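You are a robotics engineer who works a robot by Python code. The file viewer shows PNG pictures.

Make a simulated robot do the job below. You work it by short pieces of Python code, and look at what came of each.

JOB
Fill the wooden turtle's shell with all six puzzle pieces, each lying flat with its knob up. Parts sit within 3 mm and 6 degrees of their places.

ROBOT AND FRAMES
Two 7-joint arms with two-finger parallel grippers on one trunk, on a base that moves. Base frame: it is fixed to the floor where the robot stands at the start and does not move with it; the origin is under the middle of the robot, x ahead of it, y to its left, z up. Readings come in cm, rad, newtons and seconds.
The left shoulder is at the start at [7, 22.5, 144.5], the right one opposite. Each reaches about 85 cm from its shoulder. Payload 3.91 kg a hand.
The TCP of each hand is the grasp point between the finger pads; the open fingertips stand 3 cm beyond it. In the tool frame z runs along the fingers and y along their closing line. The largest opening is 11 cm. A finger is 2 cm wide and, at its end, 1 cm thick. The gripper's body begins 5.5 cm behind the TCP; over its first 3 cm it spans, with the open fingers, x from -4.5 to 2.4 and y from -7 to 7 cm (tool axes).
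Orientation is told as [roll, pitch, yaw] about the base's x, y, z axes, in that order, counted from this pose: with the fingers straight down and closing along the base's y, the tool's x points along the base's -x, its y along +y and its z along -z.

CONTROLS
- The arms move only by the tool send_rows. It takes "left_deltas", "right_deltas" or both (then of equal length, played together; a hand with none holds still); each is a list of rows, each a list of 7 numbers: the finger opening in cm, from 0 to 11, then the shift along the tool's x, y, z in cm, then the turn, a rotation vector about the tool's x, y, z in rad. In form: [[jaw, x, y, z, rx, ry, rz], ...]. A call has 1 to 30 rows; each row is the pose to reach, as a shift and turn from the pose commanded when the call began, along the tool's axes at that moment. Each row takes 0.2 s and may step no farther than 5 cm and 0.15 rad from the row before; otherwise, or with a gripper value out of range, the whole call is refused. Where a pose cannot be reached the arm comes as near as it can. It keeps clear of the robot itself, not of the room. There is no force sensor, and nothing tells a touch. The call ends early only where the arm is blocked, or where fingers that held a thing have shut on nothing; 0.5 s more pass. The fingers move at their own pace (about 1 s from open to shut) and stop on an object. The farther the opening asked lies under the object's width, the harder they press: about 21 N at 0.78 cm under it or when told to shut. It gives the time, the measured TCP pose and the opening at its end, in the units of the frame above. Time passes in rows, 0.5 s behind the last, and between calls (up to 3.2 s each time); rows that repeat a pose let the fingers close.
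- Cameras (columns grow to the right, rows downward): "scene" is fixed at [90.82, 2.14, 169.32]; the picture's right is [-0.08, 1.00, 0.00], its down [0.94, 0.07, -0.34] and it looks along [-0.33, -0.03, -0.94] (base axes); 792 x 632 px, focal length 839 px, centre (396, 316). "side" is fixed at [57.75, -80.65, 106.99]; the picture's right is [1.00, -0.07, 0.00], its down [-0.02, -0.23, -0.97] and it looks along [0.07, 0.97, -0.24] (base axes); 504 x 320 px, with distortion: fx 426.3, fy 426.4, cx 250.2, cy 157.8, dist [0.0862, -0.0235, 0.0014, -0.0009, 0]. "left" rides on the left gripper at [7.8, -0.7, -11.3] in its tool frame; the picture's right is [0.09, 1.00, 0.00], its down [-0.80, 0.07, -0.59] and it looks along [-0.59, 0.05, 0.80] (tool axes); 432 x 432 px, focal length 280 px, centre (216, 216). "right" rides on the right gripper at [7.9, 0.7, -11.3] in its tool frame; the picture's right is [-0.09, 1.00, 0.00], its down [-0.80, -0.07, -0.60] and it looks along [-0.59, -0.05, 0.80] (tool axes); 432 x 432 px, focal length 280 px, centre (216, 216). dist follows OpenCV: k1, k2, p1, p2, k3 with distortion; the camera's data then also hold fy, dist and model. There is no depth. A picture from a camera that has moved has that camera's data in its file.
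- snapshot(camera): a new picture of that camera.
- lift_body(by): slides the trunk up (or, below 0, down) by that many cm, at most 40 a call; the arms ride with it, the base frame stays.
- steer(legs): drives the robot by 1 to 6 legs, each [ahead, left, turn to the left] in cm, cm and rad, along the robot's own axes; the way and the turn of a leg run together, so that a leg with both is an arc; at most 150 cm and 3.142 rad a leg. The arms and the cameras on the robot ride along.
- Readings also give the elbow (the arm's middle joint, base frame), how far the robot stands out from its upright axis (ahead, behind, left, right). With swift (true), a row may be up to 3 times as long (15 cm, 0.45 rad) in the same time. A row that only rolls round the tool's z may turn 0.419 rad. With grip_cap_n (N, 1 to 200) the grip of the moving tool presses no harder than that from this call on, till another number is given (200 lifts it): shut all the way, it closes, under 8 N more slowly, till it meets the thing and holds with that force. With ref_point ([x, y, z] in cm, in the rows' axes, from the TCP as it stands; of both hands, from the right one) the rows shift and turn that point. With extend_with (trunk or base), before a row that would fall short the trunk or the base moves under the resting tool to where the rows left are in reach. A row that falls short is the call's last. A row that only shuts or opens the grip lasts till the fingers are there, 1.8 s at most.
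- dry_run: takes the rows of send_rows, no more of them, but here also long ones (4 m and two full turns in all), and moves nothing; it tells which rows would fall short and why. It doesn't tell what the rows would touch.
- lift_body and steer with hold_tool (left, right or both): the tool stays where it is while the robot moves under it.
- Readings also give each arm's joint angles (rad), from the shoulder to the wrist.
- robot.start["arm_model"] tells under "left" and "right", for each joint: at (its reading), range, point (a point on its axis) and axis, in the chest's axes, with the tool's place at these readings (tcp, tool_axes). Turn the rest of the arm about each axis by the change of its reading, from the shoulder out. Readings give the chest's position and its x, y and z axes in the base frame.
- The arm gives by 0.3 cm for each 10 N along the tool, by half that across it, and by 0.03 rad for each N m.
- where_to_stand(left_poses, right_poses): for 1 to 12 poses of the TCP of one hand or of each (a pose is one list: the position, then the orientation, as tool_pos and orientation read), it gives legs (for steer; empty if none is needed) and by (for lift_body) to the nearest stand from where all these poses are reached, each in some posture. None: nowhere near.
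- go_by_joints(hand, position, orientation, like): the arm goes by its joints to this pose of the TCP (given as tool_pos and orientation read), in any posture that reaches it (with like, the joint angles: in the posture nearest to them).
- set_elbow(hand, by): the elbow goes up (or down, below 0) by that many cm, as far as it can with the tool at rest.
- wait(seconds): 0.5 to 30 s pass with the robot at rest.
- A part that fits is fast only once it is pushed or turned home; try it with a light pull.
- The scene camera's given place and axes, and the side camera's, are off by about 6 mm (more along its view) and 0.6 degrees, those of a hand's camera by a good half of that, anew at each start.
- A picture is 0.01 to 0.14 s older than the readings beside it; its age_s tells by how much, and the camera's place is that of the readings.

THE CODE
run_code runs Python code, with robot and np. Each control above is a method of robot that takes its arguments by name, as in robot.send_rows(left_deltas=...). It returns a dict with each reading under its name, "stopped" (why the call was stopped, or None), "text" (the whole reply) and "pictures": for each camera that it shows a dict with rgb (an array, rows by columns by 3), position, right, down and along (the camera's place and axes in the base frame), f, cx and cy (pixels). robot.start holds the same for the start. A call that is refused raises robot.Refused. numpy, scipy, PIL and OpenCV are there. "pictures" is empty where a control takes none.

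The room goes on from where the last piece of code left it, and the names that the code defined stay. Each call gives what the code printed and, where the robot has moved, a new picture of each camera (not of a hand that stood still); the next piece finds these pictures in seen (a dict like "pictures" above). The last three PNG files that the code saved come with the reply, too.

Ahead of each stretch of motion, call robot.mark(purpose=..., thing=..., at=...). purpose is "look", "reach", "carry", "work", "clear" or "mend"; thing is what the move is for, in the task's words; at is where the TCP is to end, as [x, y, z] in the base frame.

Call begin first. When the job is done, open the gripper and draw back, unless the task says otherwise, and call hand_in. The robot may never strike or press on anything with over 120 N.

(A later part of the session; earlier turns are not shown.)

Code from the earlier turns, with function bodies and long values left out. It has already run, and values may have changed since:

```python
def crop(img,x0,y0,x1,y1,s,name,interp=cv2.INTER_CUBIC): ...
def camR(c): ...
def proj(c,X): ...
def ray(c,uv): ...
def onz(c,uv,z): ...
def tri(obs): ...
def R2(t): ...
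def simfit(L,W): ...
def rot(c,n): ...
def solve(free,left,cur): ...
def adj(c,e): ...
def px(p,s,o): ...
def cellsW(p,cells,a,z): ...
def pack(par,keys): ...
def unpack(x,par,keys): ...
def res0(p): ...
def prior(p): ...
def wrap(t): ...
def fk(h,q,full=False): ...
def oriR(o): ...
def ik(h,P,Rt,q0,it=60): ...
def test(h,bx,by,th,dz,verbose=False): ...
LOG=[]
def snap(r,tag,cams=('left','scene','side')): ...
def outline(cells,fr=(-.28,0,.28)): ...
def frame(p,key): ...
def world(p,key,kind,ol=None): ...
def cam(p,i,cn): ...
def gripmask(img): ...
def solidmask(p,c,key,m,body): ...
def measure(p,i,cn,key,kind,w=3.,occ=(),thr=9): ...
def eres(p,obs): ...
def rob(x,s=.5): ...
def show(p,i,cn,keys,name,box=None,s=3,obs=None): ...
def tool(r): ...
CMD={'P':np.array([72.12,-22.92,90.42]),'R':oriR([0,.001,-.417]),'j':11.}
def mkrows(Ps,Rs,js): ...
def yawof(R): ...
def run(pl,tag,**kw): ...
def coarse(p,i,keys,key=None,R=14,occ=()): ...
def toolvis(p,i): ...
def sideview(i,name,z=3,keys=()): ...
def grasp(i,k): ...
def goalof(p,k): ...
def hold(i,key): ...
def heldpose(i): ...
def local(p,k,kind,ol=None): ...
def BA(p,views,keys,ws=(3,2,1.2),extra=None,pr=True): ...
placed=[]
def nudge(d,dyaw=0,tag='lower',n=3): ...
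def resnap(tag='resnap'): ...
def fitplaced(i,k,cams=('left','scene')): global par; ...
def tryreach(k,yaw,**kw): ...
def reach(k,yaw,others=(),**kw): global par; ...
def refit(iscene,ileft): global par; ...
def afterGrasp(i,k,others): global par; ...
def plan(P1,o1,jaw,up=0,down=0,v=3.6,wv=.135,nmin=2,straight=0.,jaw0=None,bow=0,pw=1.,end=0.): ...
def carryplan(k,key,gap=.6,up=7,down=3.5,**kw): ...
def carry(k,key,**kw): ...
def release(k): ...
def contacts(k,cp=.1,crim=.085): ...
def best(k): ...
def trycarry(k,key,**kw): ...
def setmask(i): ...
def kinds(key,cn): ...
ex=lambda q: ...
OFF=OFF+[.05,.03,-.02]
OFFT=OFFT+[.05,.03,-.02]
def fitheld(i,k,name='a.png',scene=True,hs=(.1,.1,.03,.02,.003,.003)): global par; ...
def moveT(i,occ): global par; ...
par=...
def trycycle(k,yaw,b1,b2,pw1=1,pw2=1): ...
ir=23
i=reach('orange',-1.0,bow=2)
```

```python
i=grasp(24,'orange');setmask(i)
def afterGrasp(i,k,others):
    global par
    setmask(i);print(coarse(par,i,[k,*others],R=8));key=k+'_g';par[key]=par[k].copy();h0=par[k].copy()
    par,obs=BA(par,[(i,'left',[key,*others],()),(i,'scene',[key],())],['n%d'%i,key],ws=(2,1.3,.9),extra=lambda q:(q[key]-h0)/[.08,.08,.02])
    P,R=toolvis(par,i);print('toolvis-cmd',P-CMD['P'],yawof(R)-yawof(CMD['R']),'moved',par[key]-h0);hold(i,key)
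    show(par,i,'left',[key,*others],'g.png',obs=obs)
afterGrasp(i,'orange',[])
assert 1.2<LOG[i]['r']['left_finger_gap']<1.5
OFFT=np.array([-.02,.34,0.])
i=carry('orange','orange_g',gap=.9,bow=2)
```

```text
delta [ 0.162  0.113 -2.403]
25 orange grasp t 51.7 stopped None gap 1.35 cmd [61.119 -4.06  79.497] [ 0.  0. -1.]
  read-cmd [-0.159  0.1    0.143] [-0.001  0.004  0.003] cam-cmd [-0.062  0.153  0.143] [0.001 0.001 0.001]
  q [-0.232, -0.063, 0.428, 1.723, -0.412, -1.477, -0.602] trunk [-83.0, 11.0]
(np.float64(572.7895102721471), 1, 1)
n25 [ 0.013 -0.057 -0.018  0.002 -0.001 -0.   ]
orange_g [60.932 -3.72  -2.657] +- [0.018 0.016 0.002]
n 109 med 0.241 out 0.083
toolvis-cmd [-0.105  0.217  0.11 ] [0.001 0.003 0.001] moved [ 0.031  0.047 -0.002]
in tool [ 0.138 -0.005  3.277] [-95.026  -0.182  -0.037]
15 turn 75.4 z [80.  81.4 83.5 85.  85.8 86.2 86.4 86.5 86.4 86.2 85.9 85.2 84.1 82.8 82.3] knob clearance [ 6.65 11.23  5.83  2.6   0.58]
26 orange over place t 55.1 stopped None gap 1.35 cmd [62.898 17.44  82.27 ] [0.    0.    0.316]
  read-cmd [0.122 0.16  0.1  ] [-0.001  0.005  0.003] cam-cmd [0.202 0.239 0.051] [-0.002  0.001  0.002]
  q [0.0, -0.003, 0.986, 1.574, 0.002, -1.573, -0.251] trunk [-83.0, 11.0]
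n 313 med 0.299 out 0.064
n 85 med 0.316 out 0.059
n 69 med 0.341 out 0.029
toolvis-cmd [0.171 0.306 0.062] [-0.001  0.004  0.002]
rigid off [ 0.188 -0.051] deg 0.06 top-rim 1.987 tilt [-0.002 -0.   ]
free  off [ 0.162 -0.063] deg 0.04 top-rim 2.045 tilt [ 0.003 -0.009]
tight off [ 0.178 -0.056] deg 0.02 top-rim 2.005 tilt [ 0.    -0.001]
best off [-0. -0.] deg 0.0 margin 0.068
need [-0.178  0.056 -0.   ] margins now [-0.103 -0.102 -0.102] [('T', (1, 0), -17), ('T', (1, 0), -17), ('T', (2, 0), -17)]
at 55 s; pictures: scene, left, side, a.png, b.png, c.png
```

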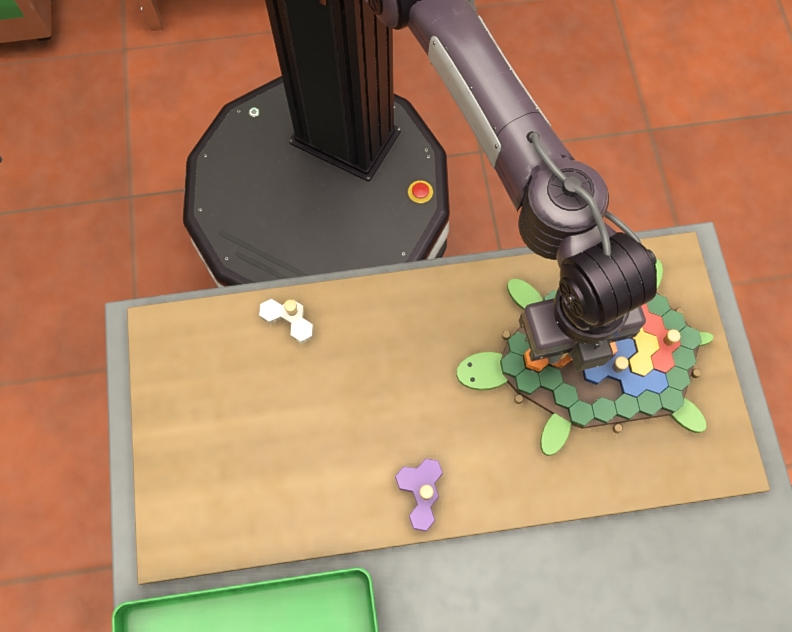

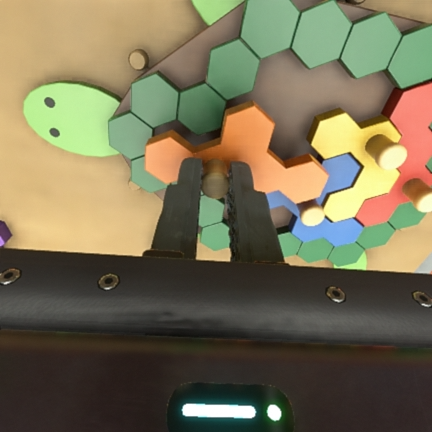

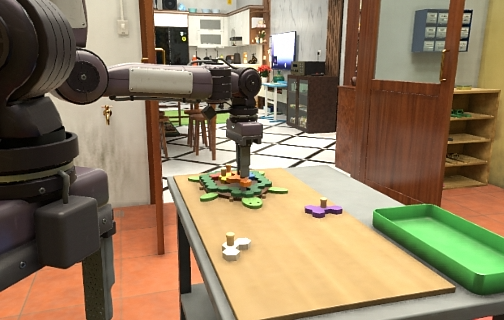

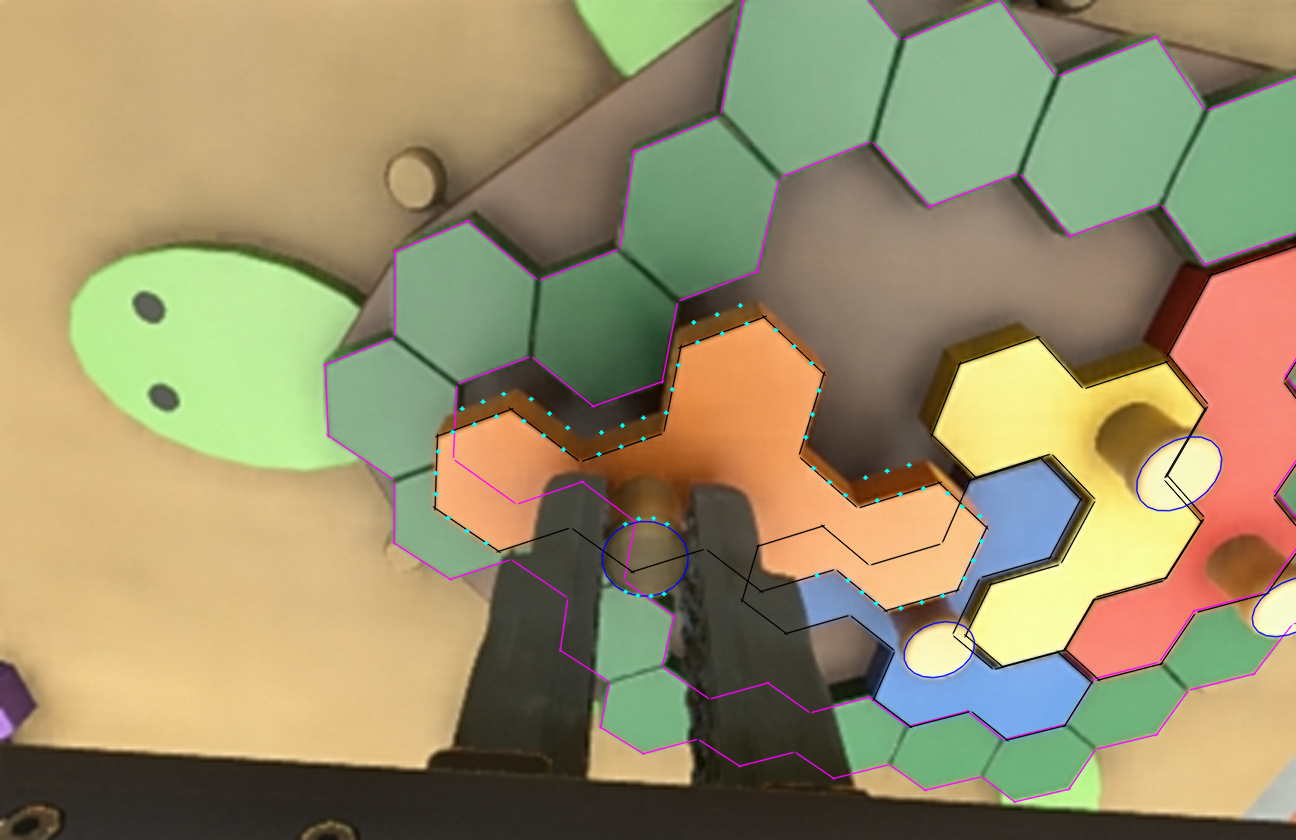

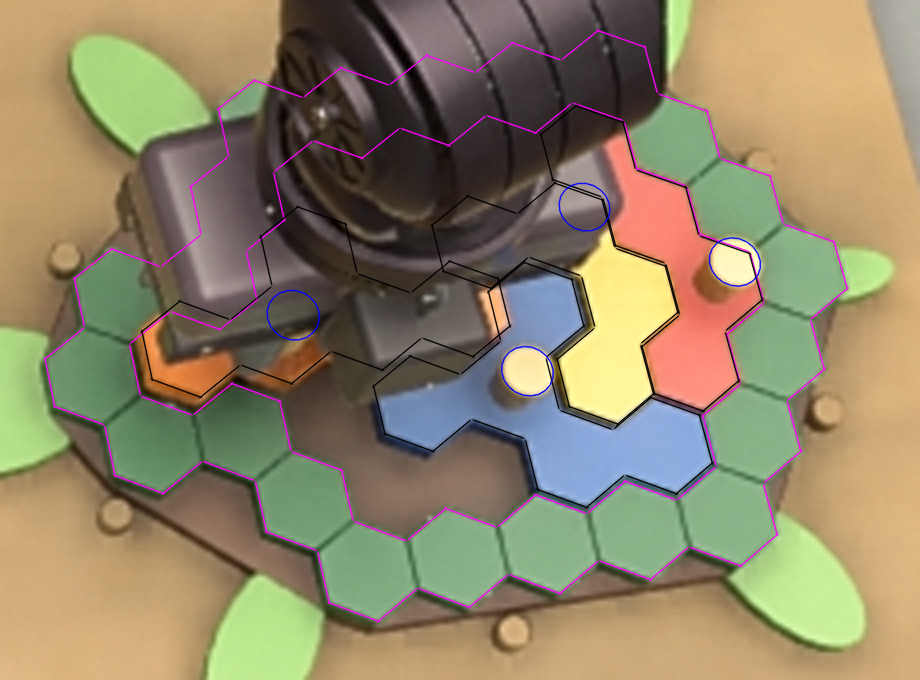

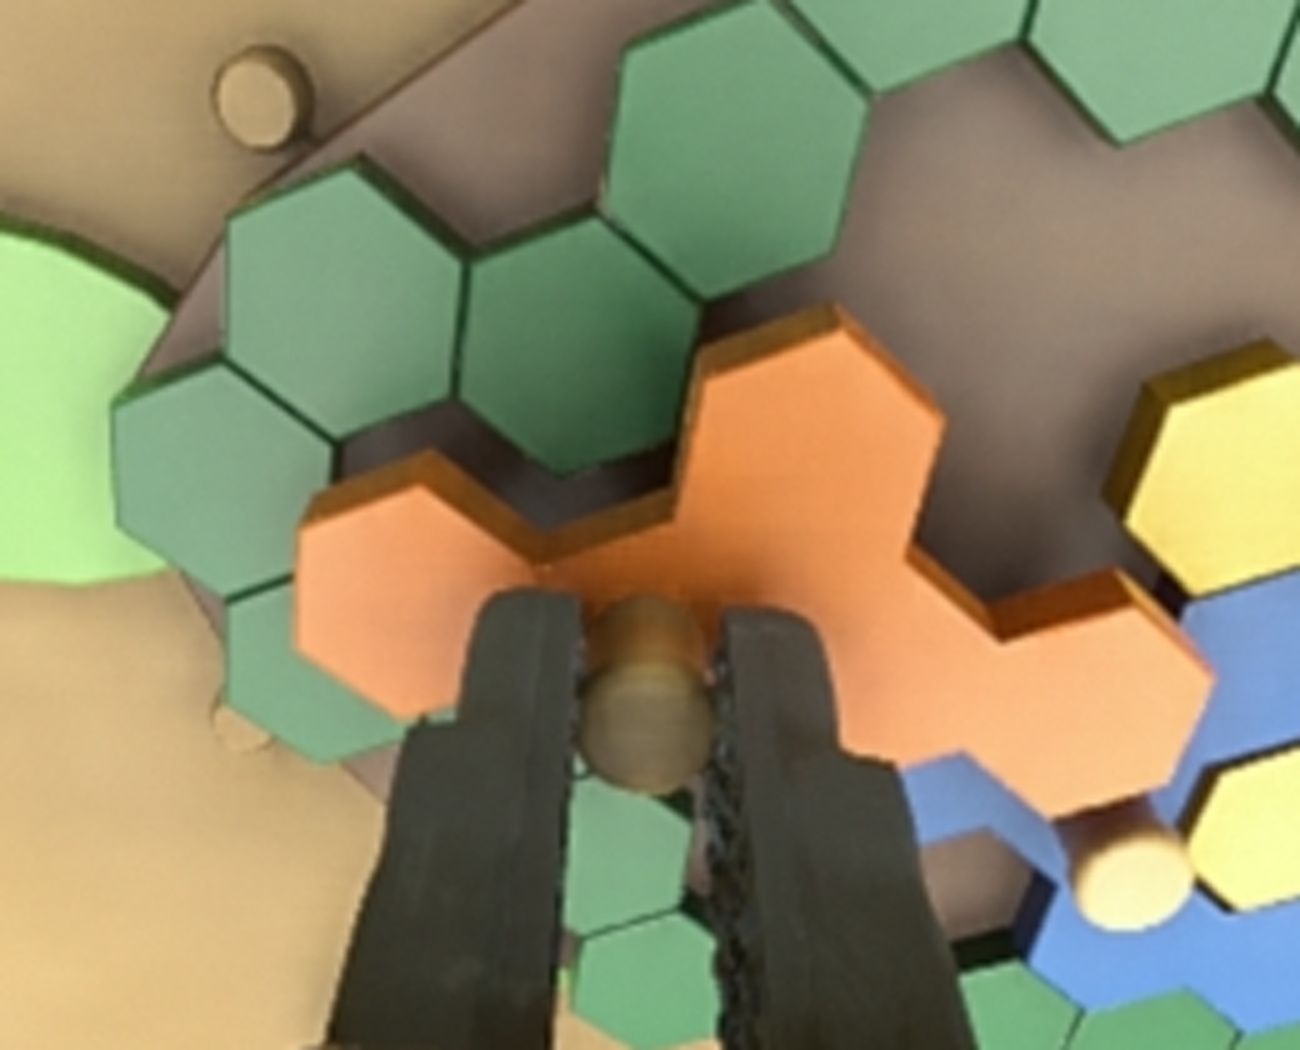

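```python
hold(26,'orange_h')
i=nudge([-.13,.06,-.62],n=2)
fitheld(i,'orange')
```

```text
in tool [ 0.149 -0.007  3.259] [-95.072  -0.27    0.082]
27 lower t 55.7 stopped None gap 1.35 cmd [62.768 17.5   81.65 ] [0.    0.    0.316]
  read-cmd [ 0.052  0.39  -0.01 ] [-0.001  0.003  0.001] cam-cmd [-0.049  0.308 -0.002] [-0.002  0.004  0.001]
  q [-0.002, -0.005, 0.993, 1.559, -0.002, -1.553, -0.257] trunk [-83.0, 11.0]
n 301 med 0.32 out 0.043
n 87 med 0.371 out 0.046
n 68 med 0.367 out 0.029
toolvis-cmd [ 0.072  0.381 -0.006] [-0.001  0.004  0.001]
rigid off [-0.053  0.078] deg -0.04 top-rim 1.318 tilt [ 0. -0.]
free  off [-0.063  0.077] deg 0.14 top-rim 1.346 tilt [0.003 0.003]
tight off [-0.056  0.08 ] deg 0.06 top-rim 1.327 tilt [ 0.002 -0.   ]
best off [-0. -0.] deg 0.0 margin 0.068
need [ 0.055 -0.08  -0.001] margins now [-0.022 -0.021  0.01 ] [('blue_p', (4, 0), 103), ('blue_p', (4, 0), 103), ('T', (1, 0), 163)]
at 56 s; pictures: scene, left, side, a.png, b.png, c.png
```

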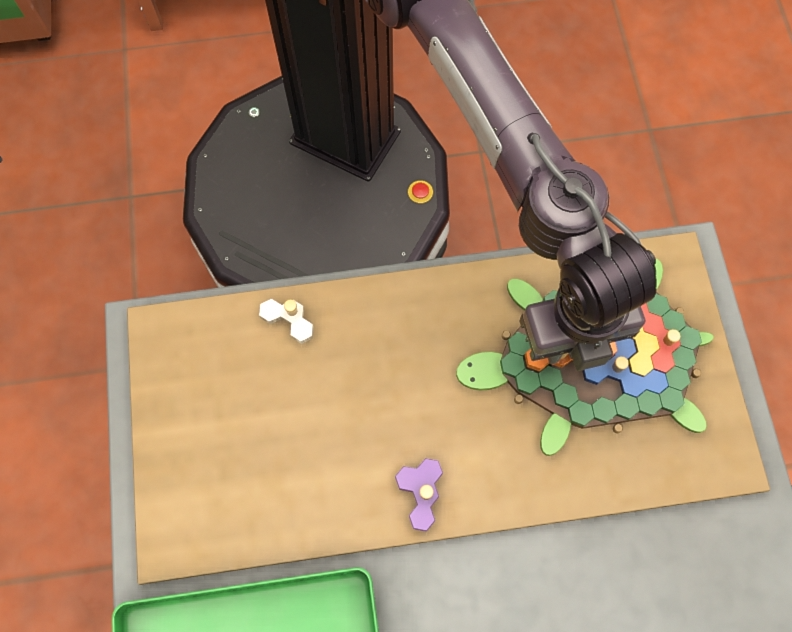

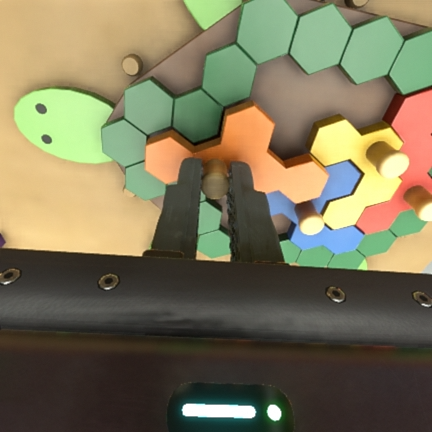

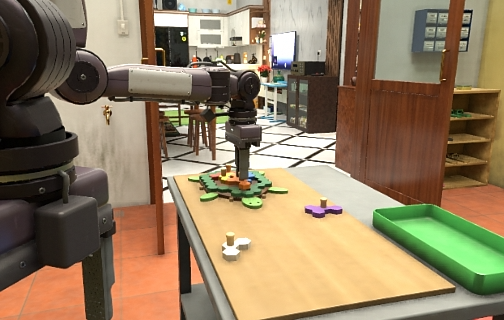

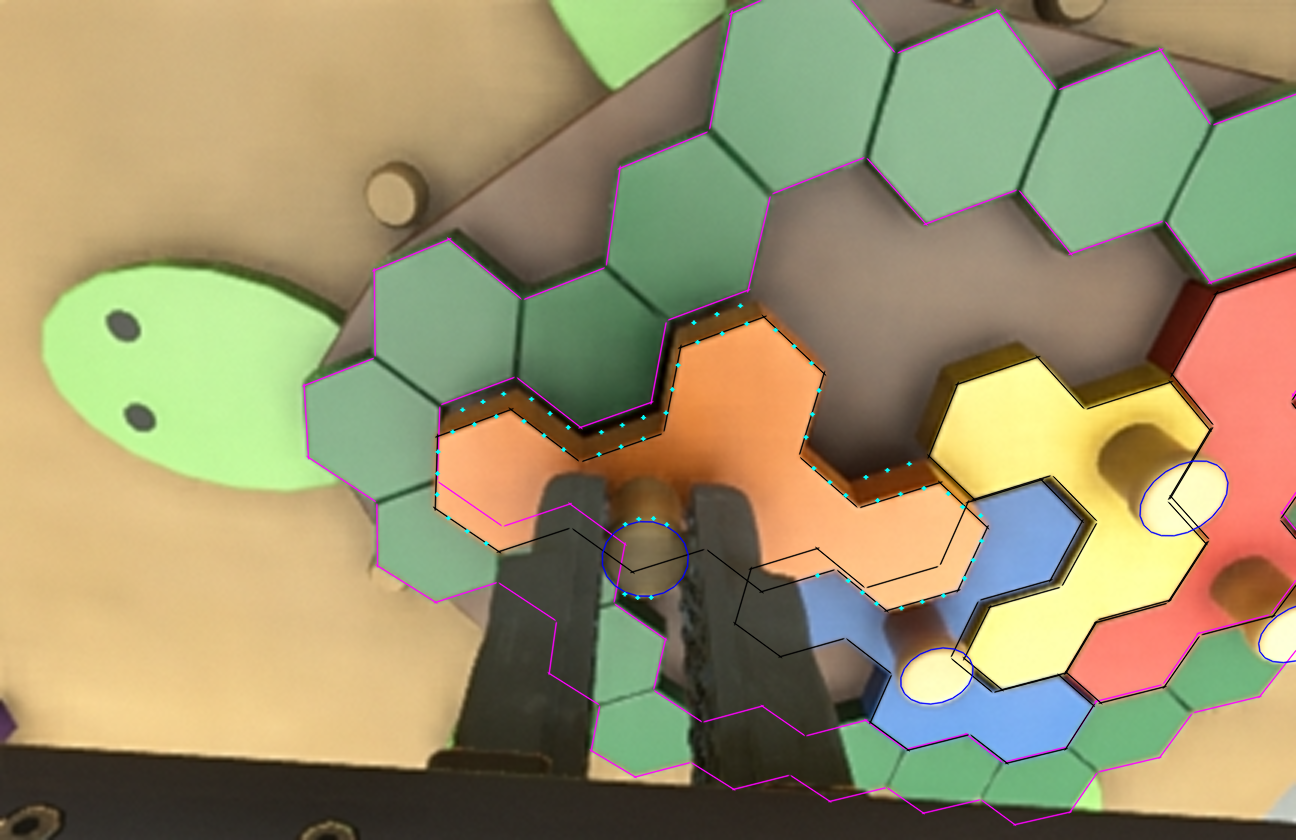

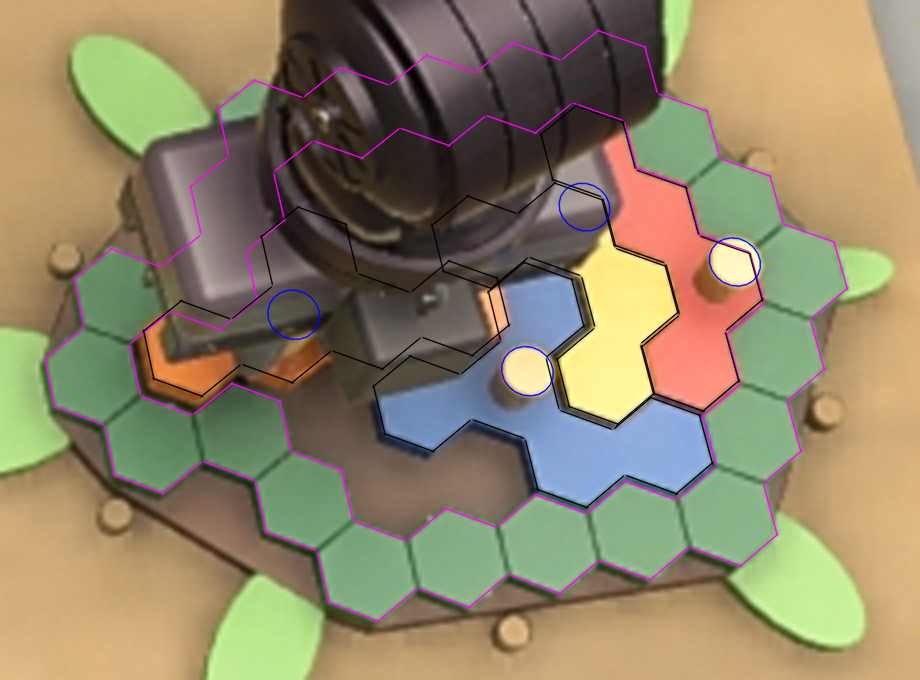

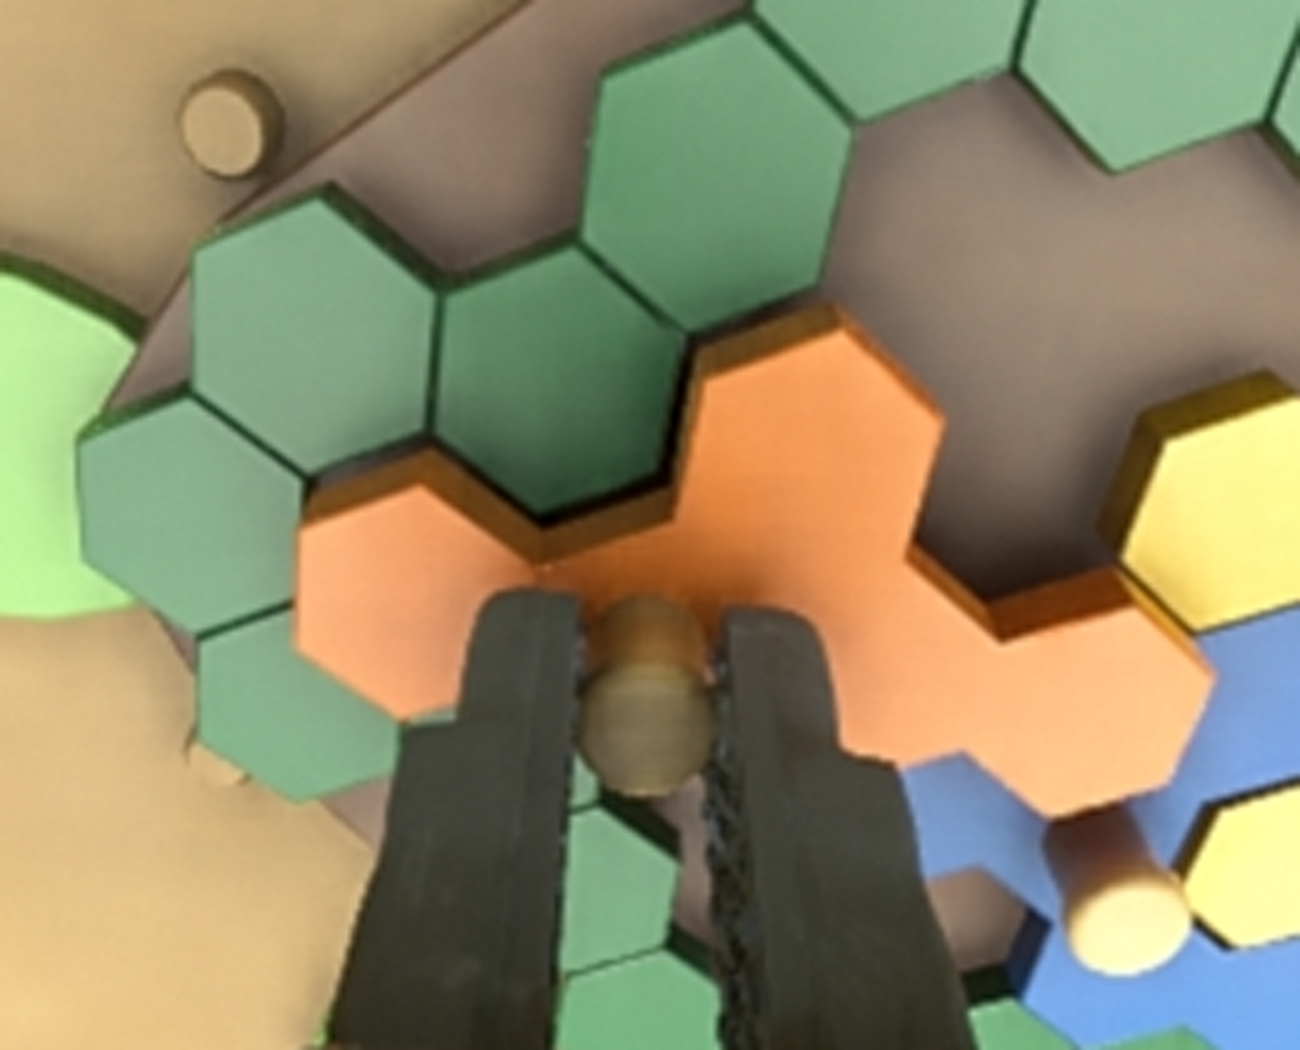

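```python
i=resnap();fitheld(i,'orange')
import os
for f in ('a.png','b.png','c.png'): os.remove(f)
for j in (5,6,7,8,10,13,14,15,16,19,20,21,22,23,26,27):
    e=LOG[j];print(j,e['r']['time_s'],e['cmd']['P'],toolvis(par,j)[0]-e['cmd']['P'],e['r']['left_joint angles'])
```

```text
n 300 med 0.317 out 0.047
n 87 med 0.372 out 0.057
n 69 med 0.375 out 0.029
toolvis-cmd [ 0.072  0.38  -0.008] [-0.001  0.004  0.001]
rigid off [-0.054  0.078] deg -0.04 top-rim 1.315 tilt [ 0.001 -0.   ]
free  off [-0.064  0.076] deg 0.16 top-rim 1.344 tilt [0.004 0.004]
tight off [-0.057  0.08 ] deg 0.07 top-rim 1.325 tilt [0.002 0.   ]
best off [-0. -0.] deg 0.0 margin 0.068
need [ 0.056 -0.08  -0.001] margins now [-0.022 -0.022  0.009] [('blue_p', (4, 0), 103), ('blue_p', (4, 0), 103), ('T', (1, 0), 163)]
5 15.1 [60.214 29.997 82.114] [0.038 0.444 0.014] [0.11, 0.213, 1.187, 1.292, 0.529, -1.52, -1.323]
6 16.1 [60.129 29.887 80.764] [0.138 0.316 0.099] [0.124, 0.204, 1.203, 1.262, 0.517, -1.484, -1.323]
7 16.6 [60.129 30.047 80.764] [0.082 0.284 0.009] [0.126, 0.206, 1.208, 1.257, 0.511, -1.48, -1.326]
8 17.3 [60.279 30.097 80.514] [0.04  0.322 0.169] [0.129, 0.211, 1.208, 1.244, 0.51, -1.475, -1.323]
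10 18.3 [60.279 30.097 80.514] [-0.012  0.315 -0.003] [0.129, 0.213, 1.21, 1.241, 0.508, -1.471, -1.323]
13 30.3 [58.406 25.743 81.993] [0.042 0.362 0.093] [0.047, 0.08, 1.124, 1.464, 0.585, -1.553, 0.079]
14 31.4 [58.366 25.733 80.593] [0.027 0.289 0.015] [0.07, 0.073, 1.148, 1.421, 0.569, -1.506, 0.07]
15 31.9 [58.406 25.863 80.593] [-0.001  0.309  0.018] [0.072, 0.079, 1.15, 1.415, 0.572, -1.506, 0.075]
16 32.7 [58.406 25.863 80.593] [0.067 0.298 0.024] [0.073, 0.077, 1.154, 1.417, 0.571, -1.504, 0.072]
19 42.8 [63.374 24.174 82.151] [-0.09   0.349 -0.108] [0.051, 0.171, 1.196, 1.365, -0.555, -1.541, -1.234]
20 43.8 [63.534 24.199 81.701] [-0.057  0.327 -0.024] [0.047, 0.175, 1.19, 1.351, -0.557, -1.522, -1.237]
21 44.8 [63.499 24.234 81.151] [0.011 0.321 0.003] [0.044, 0.182, 1.182, 1.332, -0.552, -1.506, -1.236]
22 45.9 [63.419 24.254 80.491] [0.048 0.234 0.176] [0.037, 0.185, 1.175, 1.316, -0.546, -1.489, -1.234]
23 46.8 [63.419 24.254 80.491] [-0.013  0.368  0.05 ] [0.035, 0.185, 1.175, 1.314, -0.546, -1.487, -1.234]
26 55.1 [62.898 17.44  82.27 ] [0.171 0.306 0.062] [0.0, -0.003, 0.986, 1.574, 0.002, -1.573, -0.251]
27 55.7 [62.768 17.5   81.65 ] [ 0.072  0.381 -0.006] [-0.002, -0.005, 0.993, 1.559, -0.002, -1.553, -0.257]
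at 56 s; pictures: none, as the robot has not moved
```

```python
i=nudge([.035,-.055,-.18],n=2)
fitheld(i,'orange')
```

```text
29 lower t 56.4 stopped None gap 1.35 cmd [62.803 17.445 81.47 ] [0.    0.    0.316]
  read-cmd [0.017 0.415 0.13 ] [-0.001  0.005  0.001] cam-cmd [-0.013  0.33   0.091] [-0.002  0.002  0.   ]
  q [-0.002, -0.005, 0.991, 1.553, -0.002, -1.55, -0.255] trunk [-83.0, 11.0]
n 286 med 0.324 out 0.049
n 86 med 0.318 out 0.035
n 68 med 0.362 out 0.015
toolvis-cmd [0.053 0.38  0.037] [-0.001  0.004  0.001]
rigid off [-0.038  0.024] deg -0.06 top-rim 1.181 tilt [ 0. -0.]
free  off [-0.038  0.019] deg 0.09 top-rim 1.192 tilt [0.005 0.004]
tight off [-0.039  0.019] deg -0.03 top-rim 1.189 tilt [0.002 0.   ]
best off [-0. -0.] deg 0.0 margin 0.068
need [ 0.038 -0.019  0.001] margins now [0.04  0.041 0.042] [('blue_p', (4, 0), 103), ('T', (1, 0), 163), ('T', (1, 0), 163)]
at 56 s; pictures: scene, side, a.png, b.png, c.png
```

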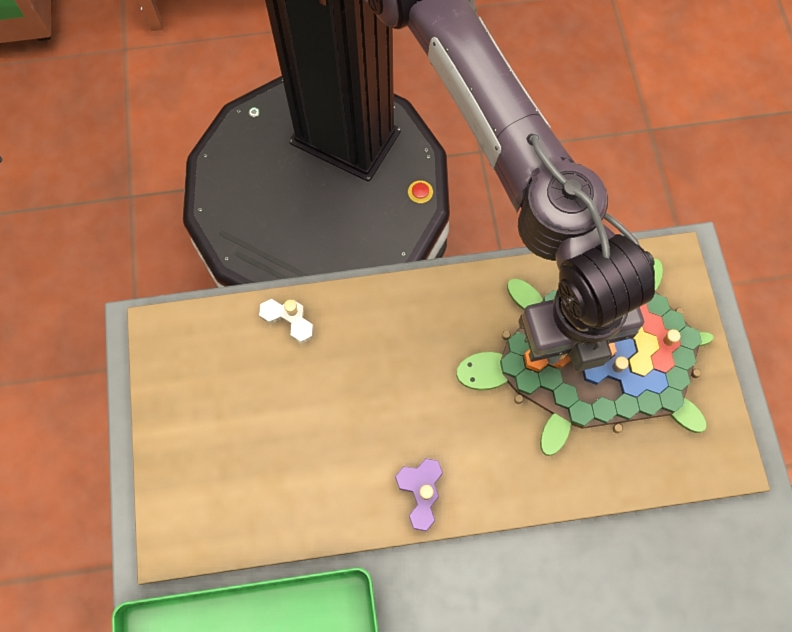

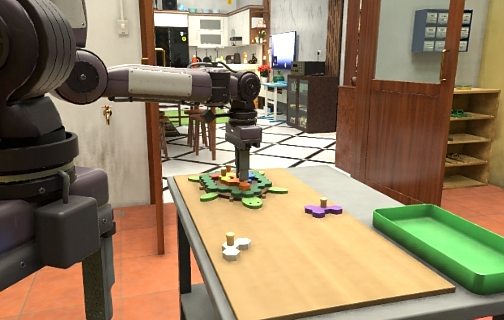

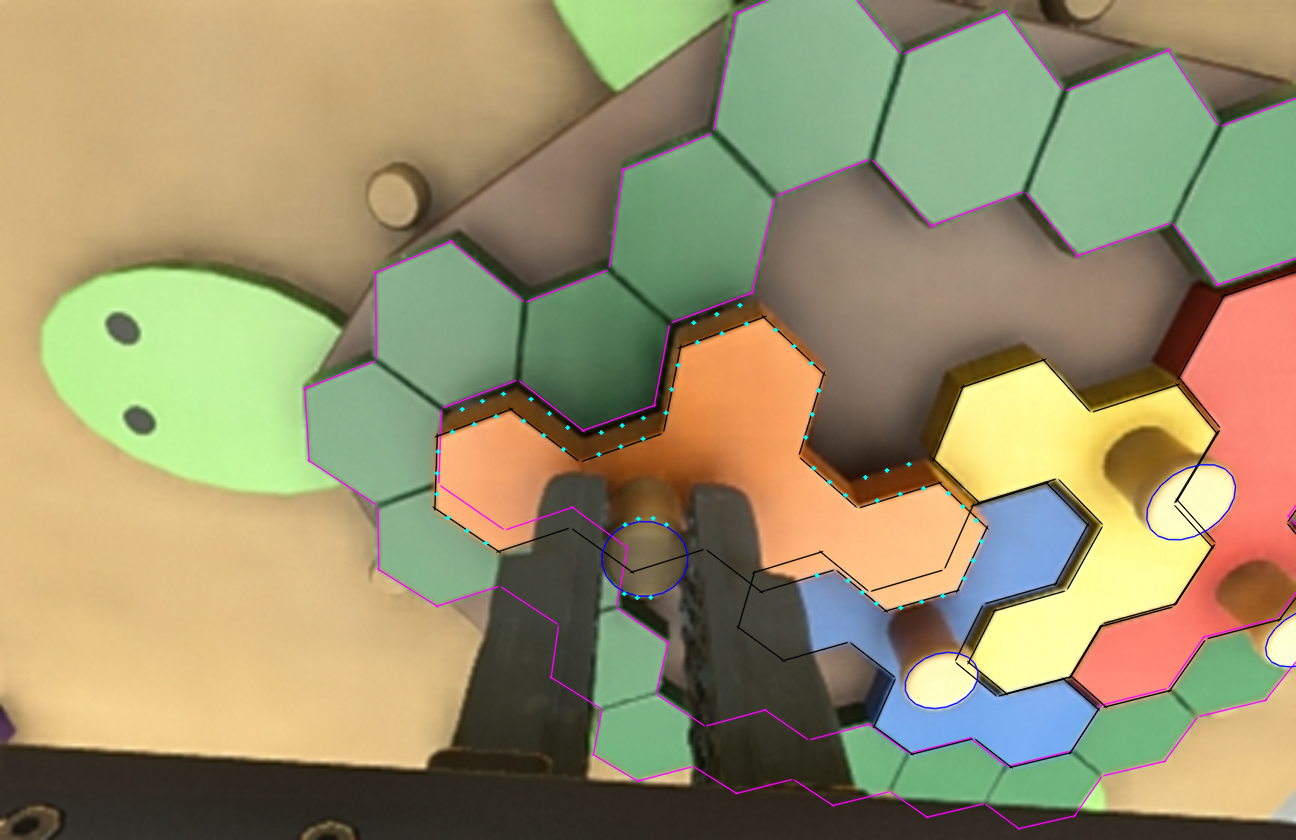

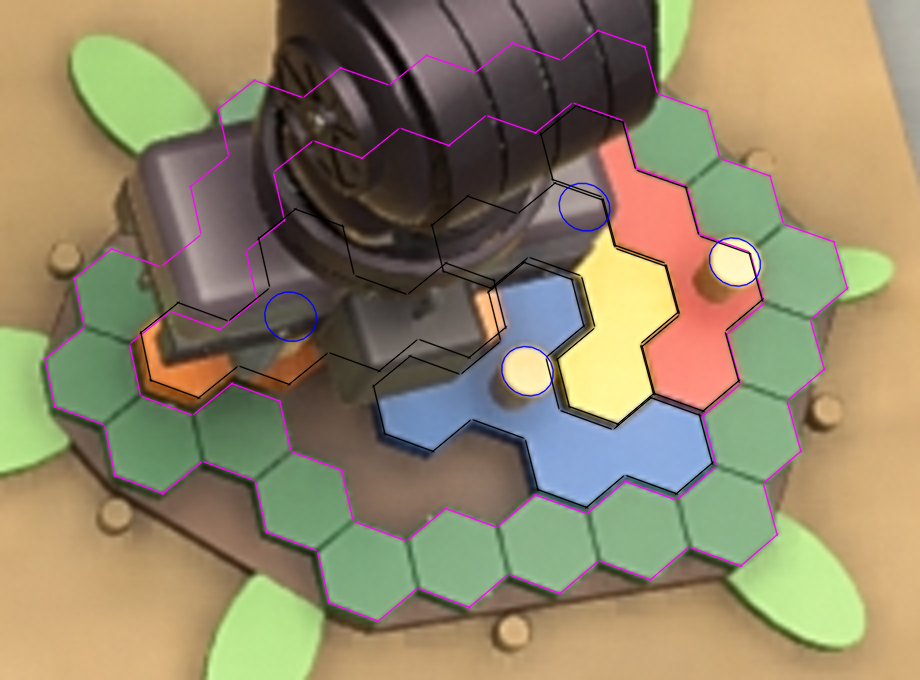

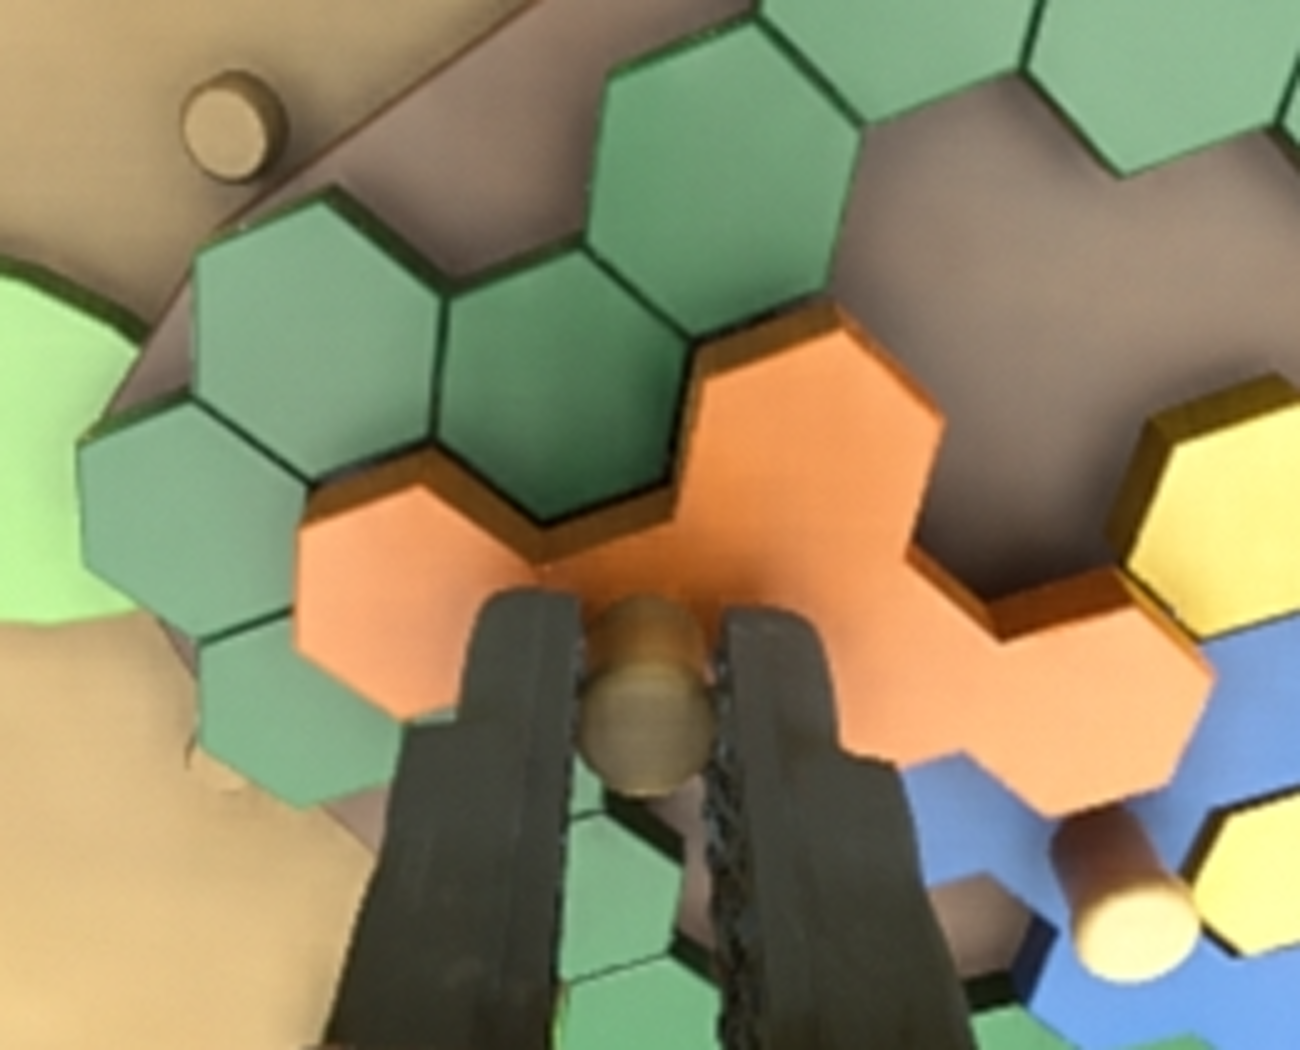

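```python
def sink(d,fz=(.15,.4,.7,1),dyaw=0):
    d=np.array(d,float);R=oriR(yawof(CMD['R'])+[0,0,dyaw])
    return run(([CMD['P']+d*[1,1,f] for f in fz],[R]*len(fz),[0.]*len(fz)),'lower')
i=sink([.02,0,-.93])
fitheld(i,'orange')
```

```text
30 lower t 57.5 stopped None gap 1.35 cmd [62.823 17.445 80.54 ] [0.    0.    0.316]
  read-cmd [0.007 0.265 0.01 ] [-0.001  0.003  0.001] cam-cmd [ 0.117  0.277 -0.011] [0.    0.004 0.002]
  q [0.0, -0.002, 0.99, 1.524, -0.002, -1.524, -0.255] trunk [-83.0, 11.0]
n 269 med 0.319 out 0.052
n 87 med 0.295 out 0.092
n 69 med 0.234 out 0.145
toolvis-cmd [0.103 0.374 0.015] [0.001 0.006 0.001]
rigid off [0.026 0.021] deg -0.03 top-rim 0.228 tilt [0.002 0.002]
free  off [0.039 0.039] deg 0.1 top-rim 0.242 tilt [ 0.    -0.017]
tight off [0.041 0.033] deg 0.21 top-rim 0.223 tilt [ 0.003 -0.001]
best off [-0. -0.] deg 0.0 margin 0.068
need [-0.042 -0.033 -0.004] margins now [0.021 0.027 0.044] [('T', (1, 0), 43), ('T', (1, 0), 43), ('blue_p', (4, 0), 103)]
at 58 s; pictures: scene, left, side, a.png, b.png, c.png
```

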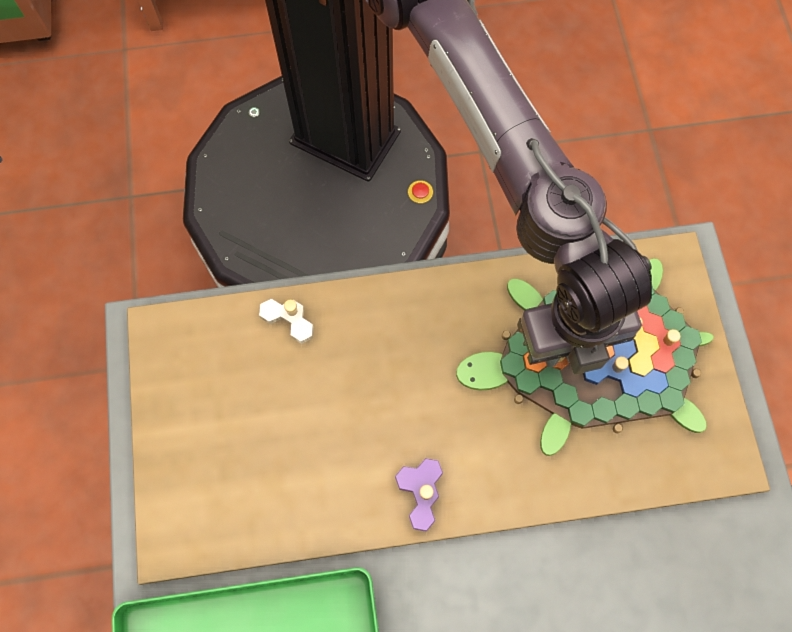

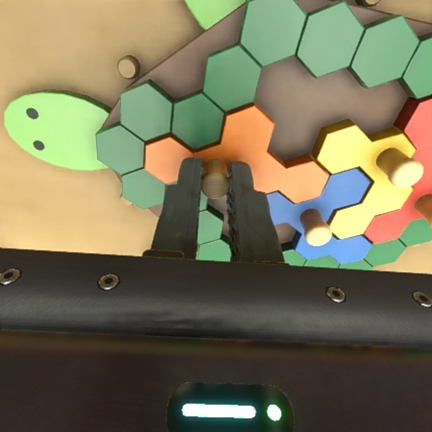

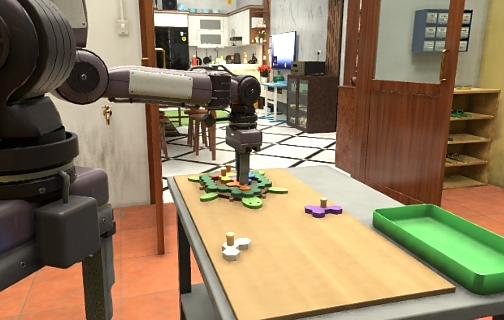

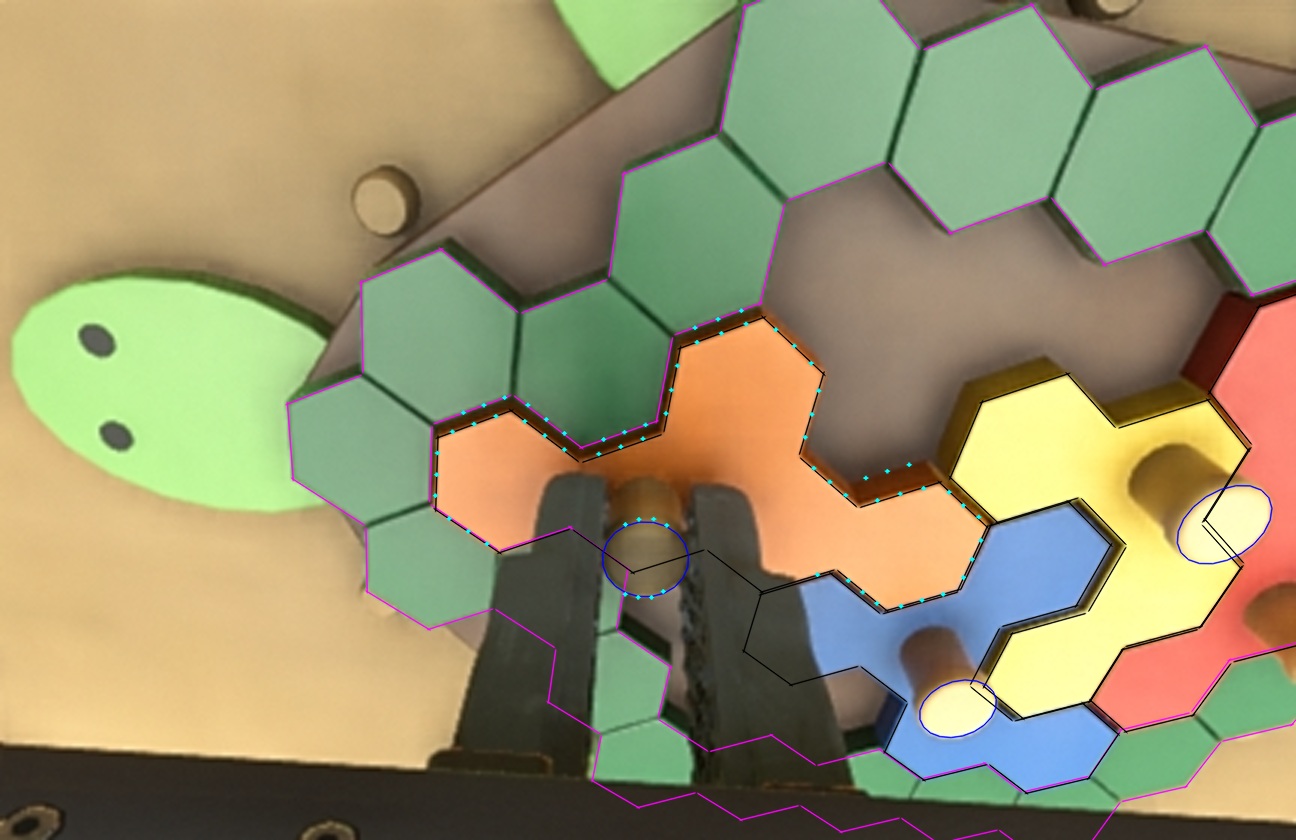

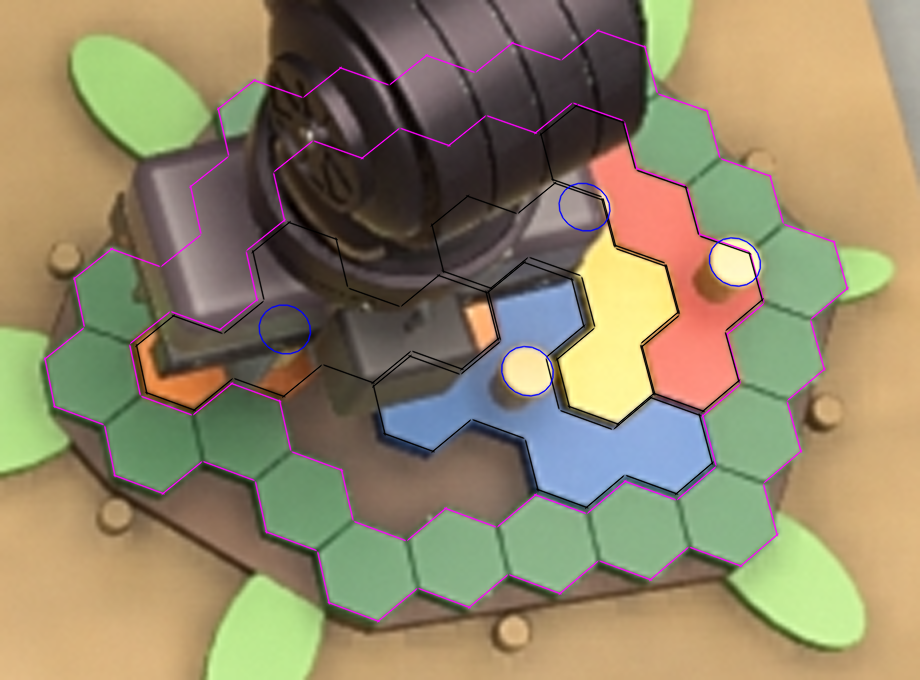

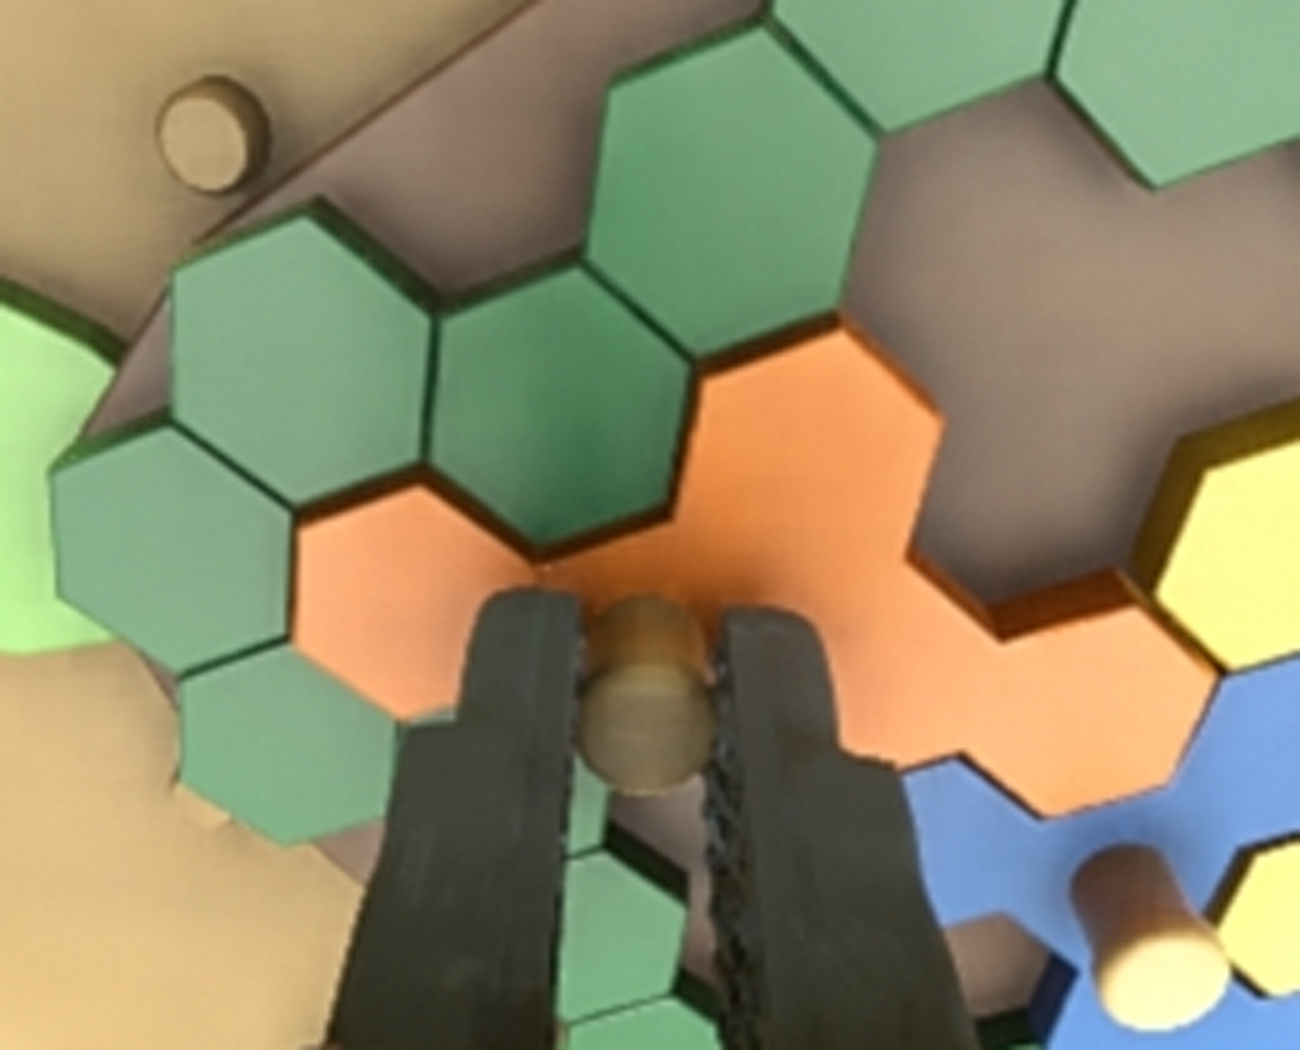

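```python
ir=release('orange')
for yaw in (-.2,.1):
    for b in (0,3,6): print(yaw,b,trycycle('purple',yaw,0,b))
t=trycycle('purple',.1,0,0)
if t[2]=='every row is in reach':
    i=reach('purple',.1)
    refit(i,ir);best('purple');best('white')
    show(par,i,'scene',['T']+placed,'b.png',box=(490,270,720,440),s=5)
```

```text
31 release orange t 58.3 stopped None gap 2.86 cmd [62.823 17.445 80.54 ] [0.    0.    0.316]
  read-cmd [-0.003  0.275  0.03 ] [-0.001  0.005  0.001] cam-cmd [ 0.104  0.282 -0.   ] [0.    0.005 0.002]
  q [0.0, 0.0, 0.99, 1.524, -0.002, -1.525, -0.255] trunk [-83.0, 11.0]
n 234 med 0.319 out 0.06
n 75 med 0.296 out 0.027
off [-0.033 -0.038] deg 0.04 top-rim 0.15 tilt [0.005 0.   ]
-0.2 0 ('every row is in reach', 10, 'every row is in reach')
-0.2 3 ('every row is in reach', 10, 'every row is in reach')
-0.2 6 ('every row is in reach', 10, 'every row is in reach')
0.1 0 ('every row is in reach', 10, 'every row is in reach')
0.1 3 ('every row is in reach', 10, 'every row is in reach')
0.1 6 ('every row is in reach', 10, 'every row is in reach')
11 [81.021 82.302 84.185 85.36  85.774 85.761 85.393 84.609 83.467 82.376 81.9  ]
32 purple hover t 61.3 stopped None gap 3.14 cmd [79.309  3.435 81.9  ] [0.  0.  0.1]
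  read-cmd [-0.029  0.285 -0.01 ] [-0.004  0.002  0.   ] cam-cmd [-0.047  0.387 -0.047] [-0.003  0.001  0.004]
  q [0.354, 0.166, 0.506, 1.089, 0.29, -1.473, -0.298] trunk [-83.0, 11.0]
(np.float64(516.0822963083623), 1, 0)
n32 [-0.03   0.063 -0.106  0.001 -0.001 -0.   ]
purple [79.254  3.747  3.036] +- [0.01  0.01  0.003]
n 194 med 0.194 out 0.0
toolvis-cmd [-0.062  0.347  0.068] [-0.003  0.002  0.104] knob top in tool [-0.009 -0.023  3.691]
n 567 med 0.162 out 0.018
 scene only red_p [0.019 0.025] 0.24
 scene only yellow_p [-0.023  0.135] -0.02
 scene only blue_p [ 0.007 -0.026] 0.15
 scene only orange_p [-0.049 -0.038] -0.0
n 893 med 0.198 out 0.029
T [63.937 12.688  1.801] n [ 0.11   0.05  -0.009  0.    -0.    -0.   ]
red_p [0.02  0.021] -0.11 [0.195]
yellow_p [-0.006  0.124] 0.05 [0.199]
blue_p [ 0.006 -0.026] 0.04 [0.202]
orange_p [-0.049 -0.039] -0.05 [0.184]
best off [-0.012 -0.001] deg -0.13 margin 0.055
best off [-0.007 -0.009] deg -0.05 margin 0.077
at 61 s; pictures: scene, left, side, a.png, b.png
```

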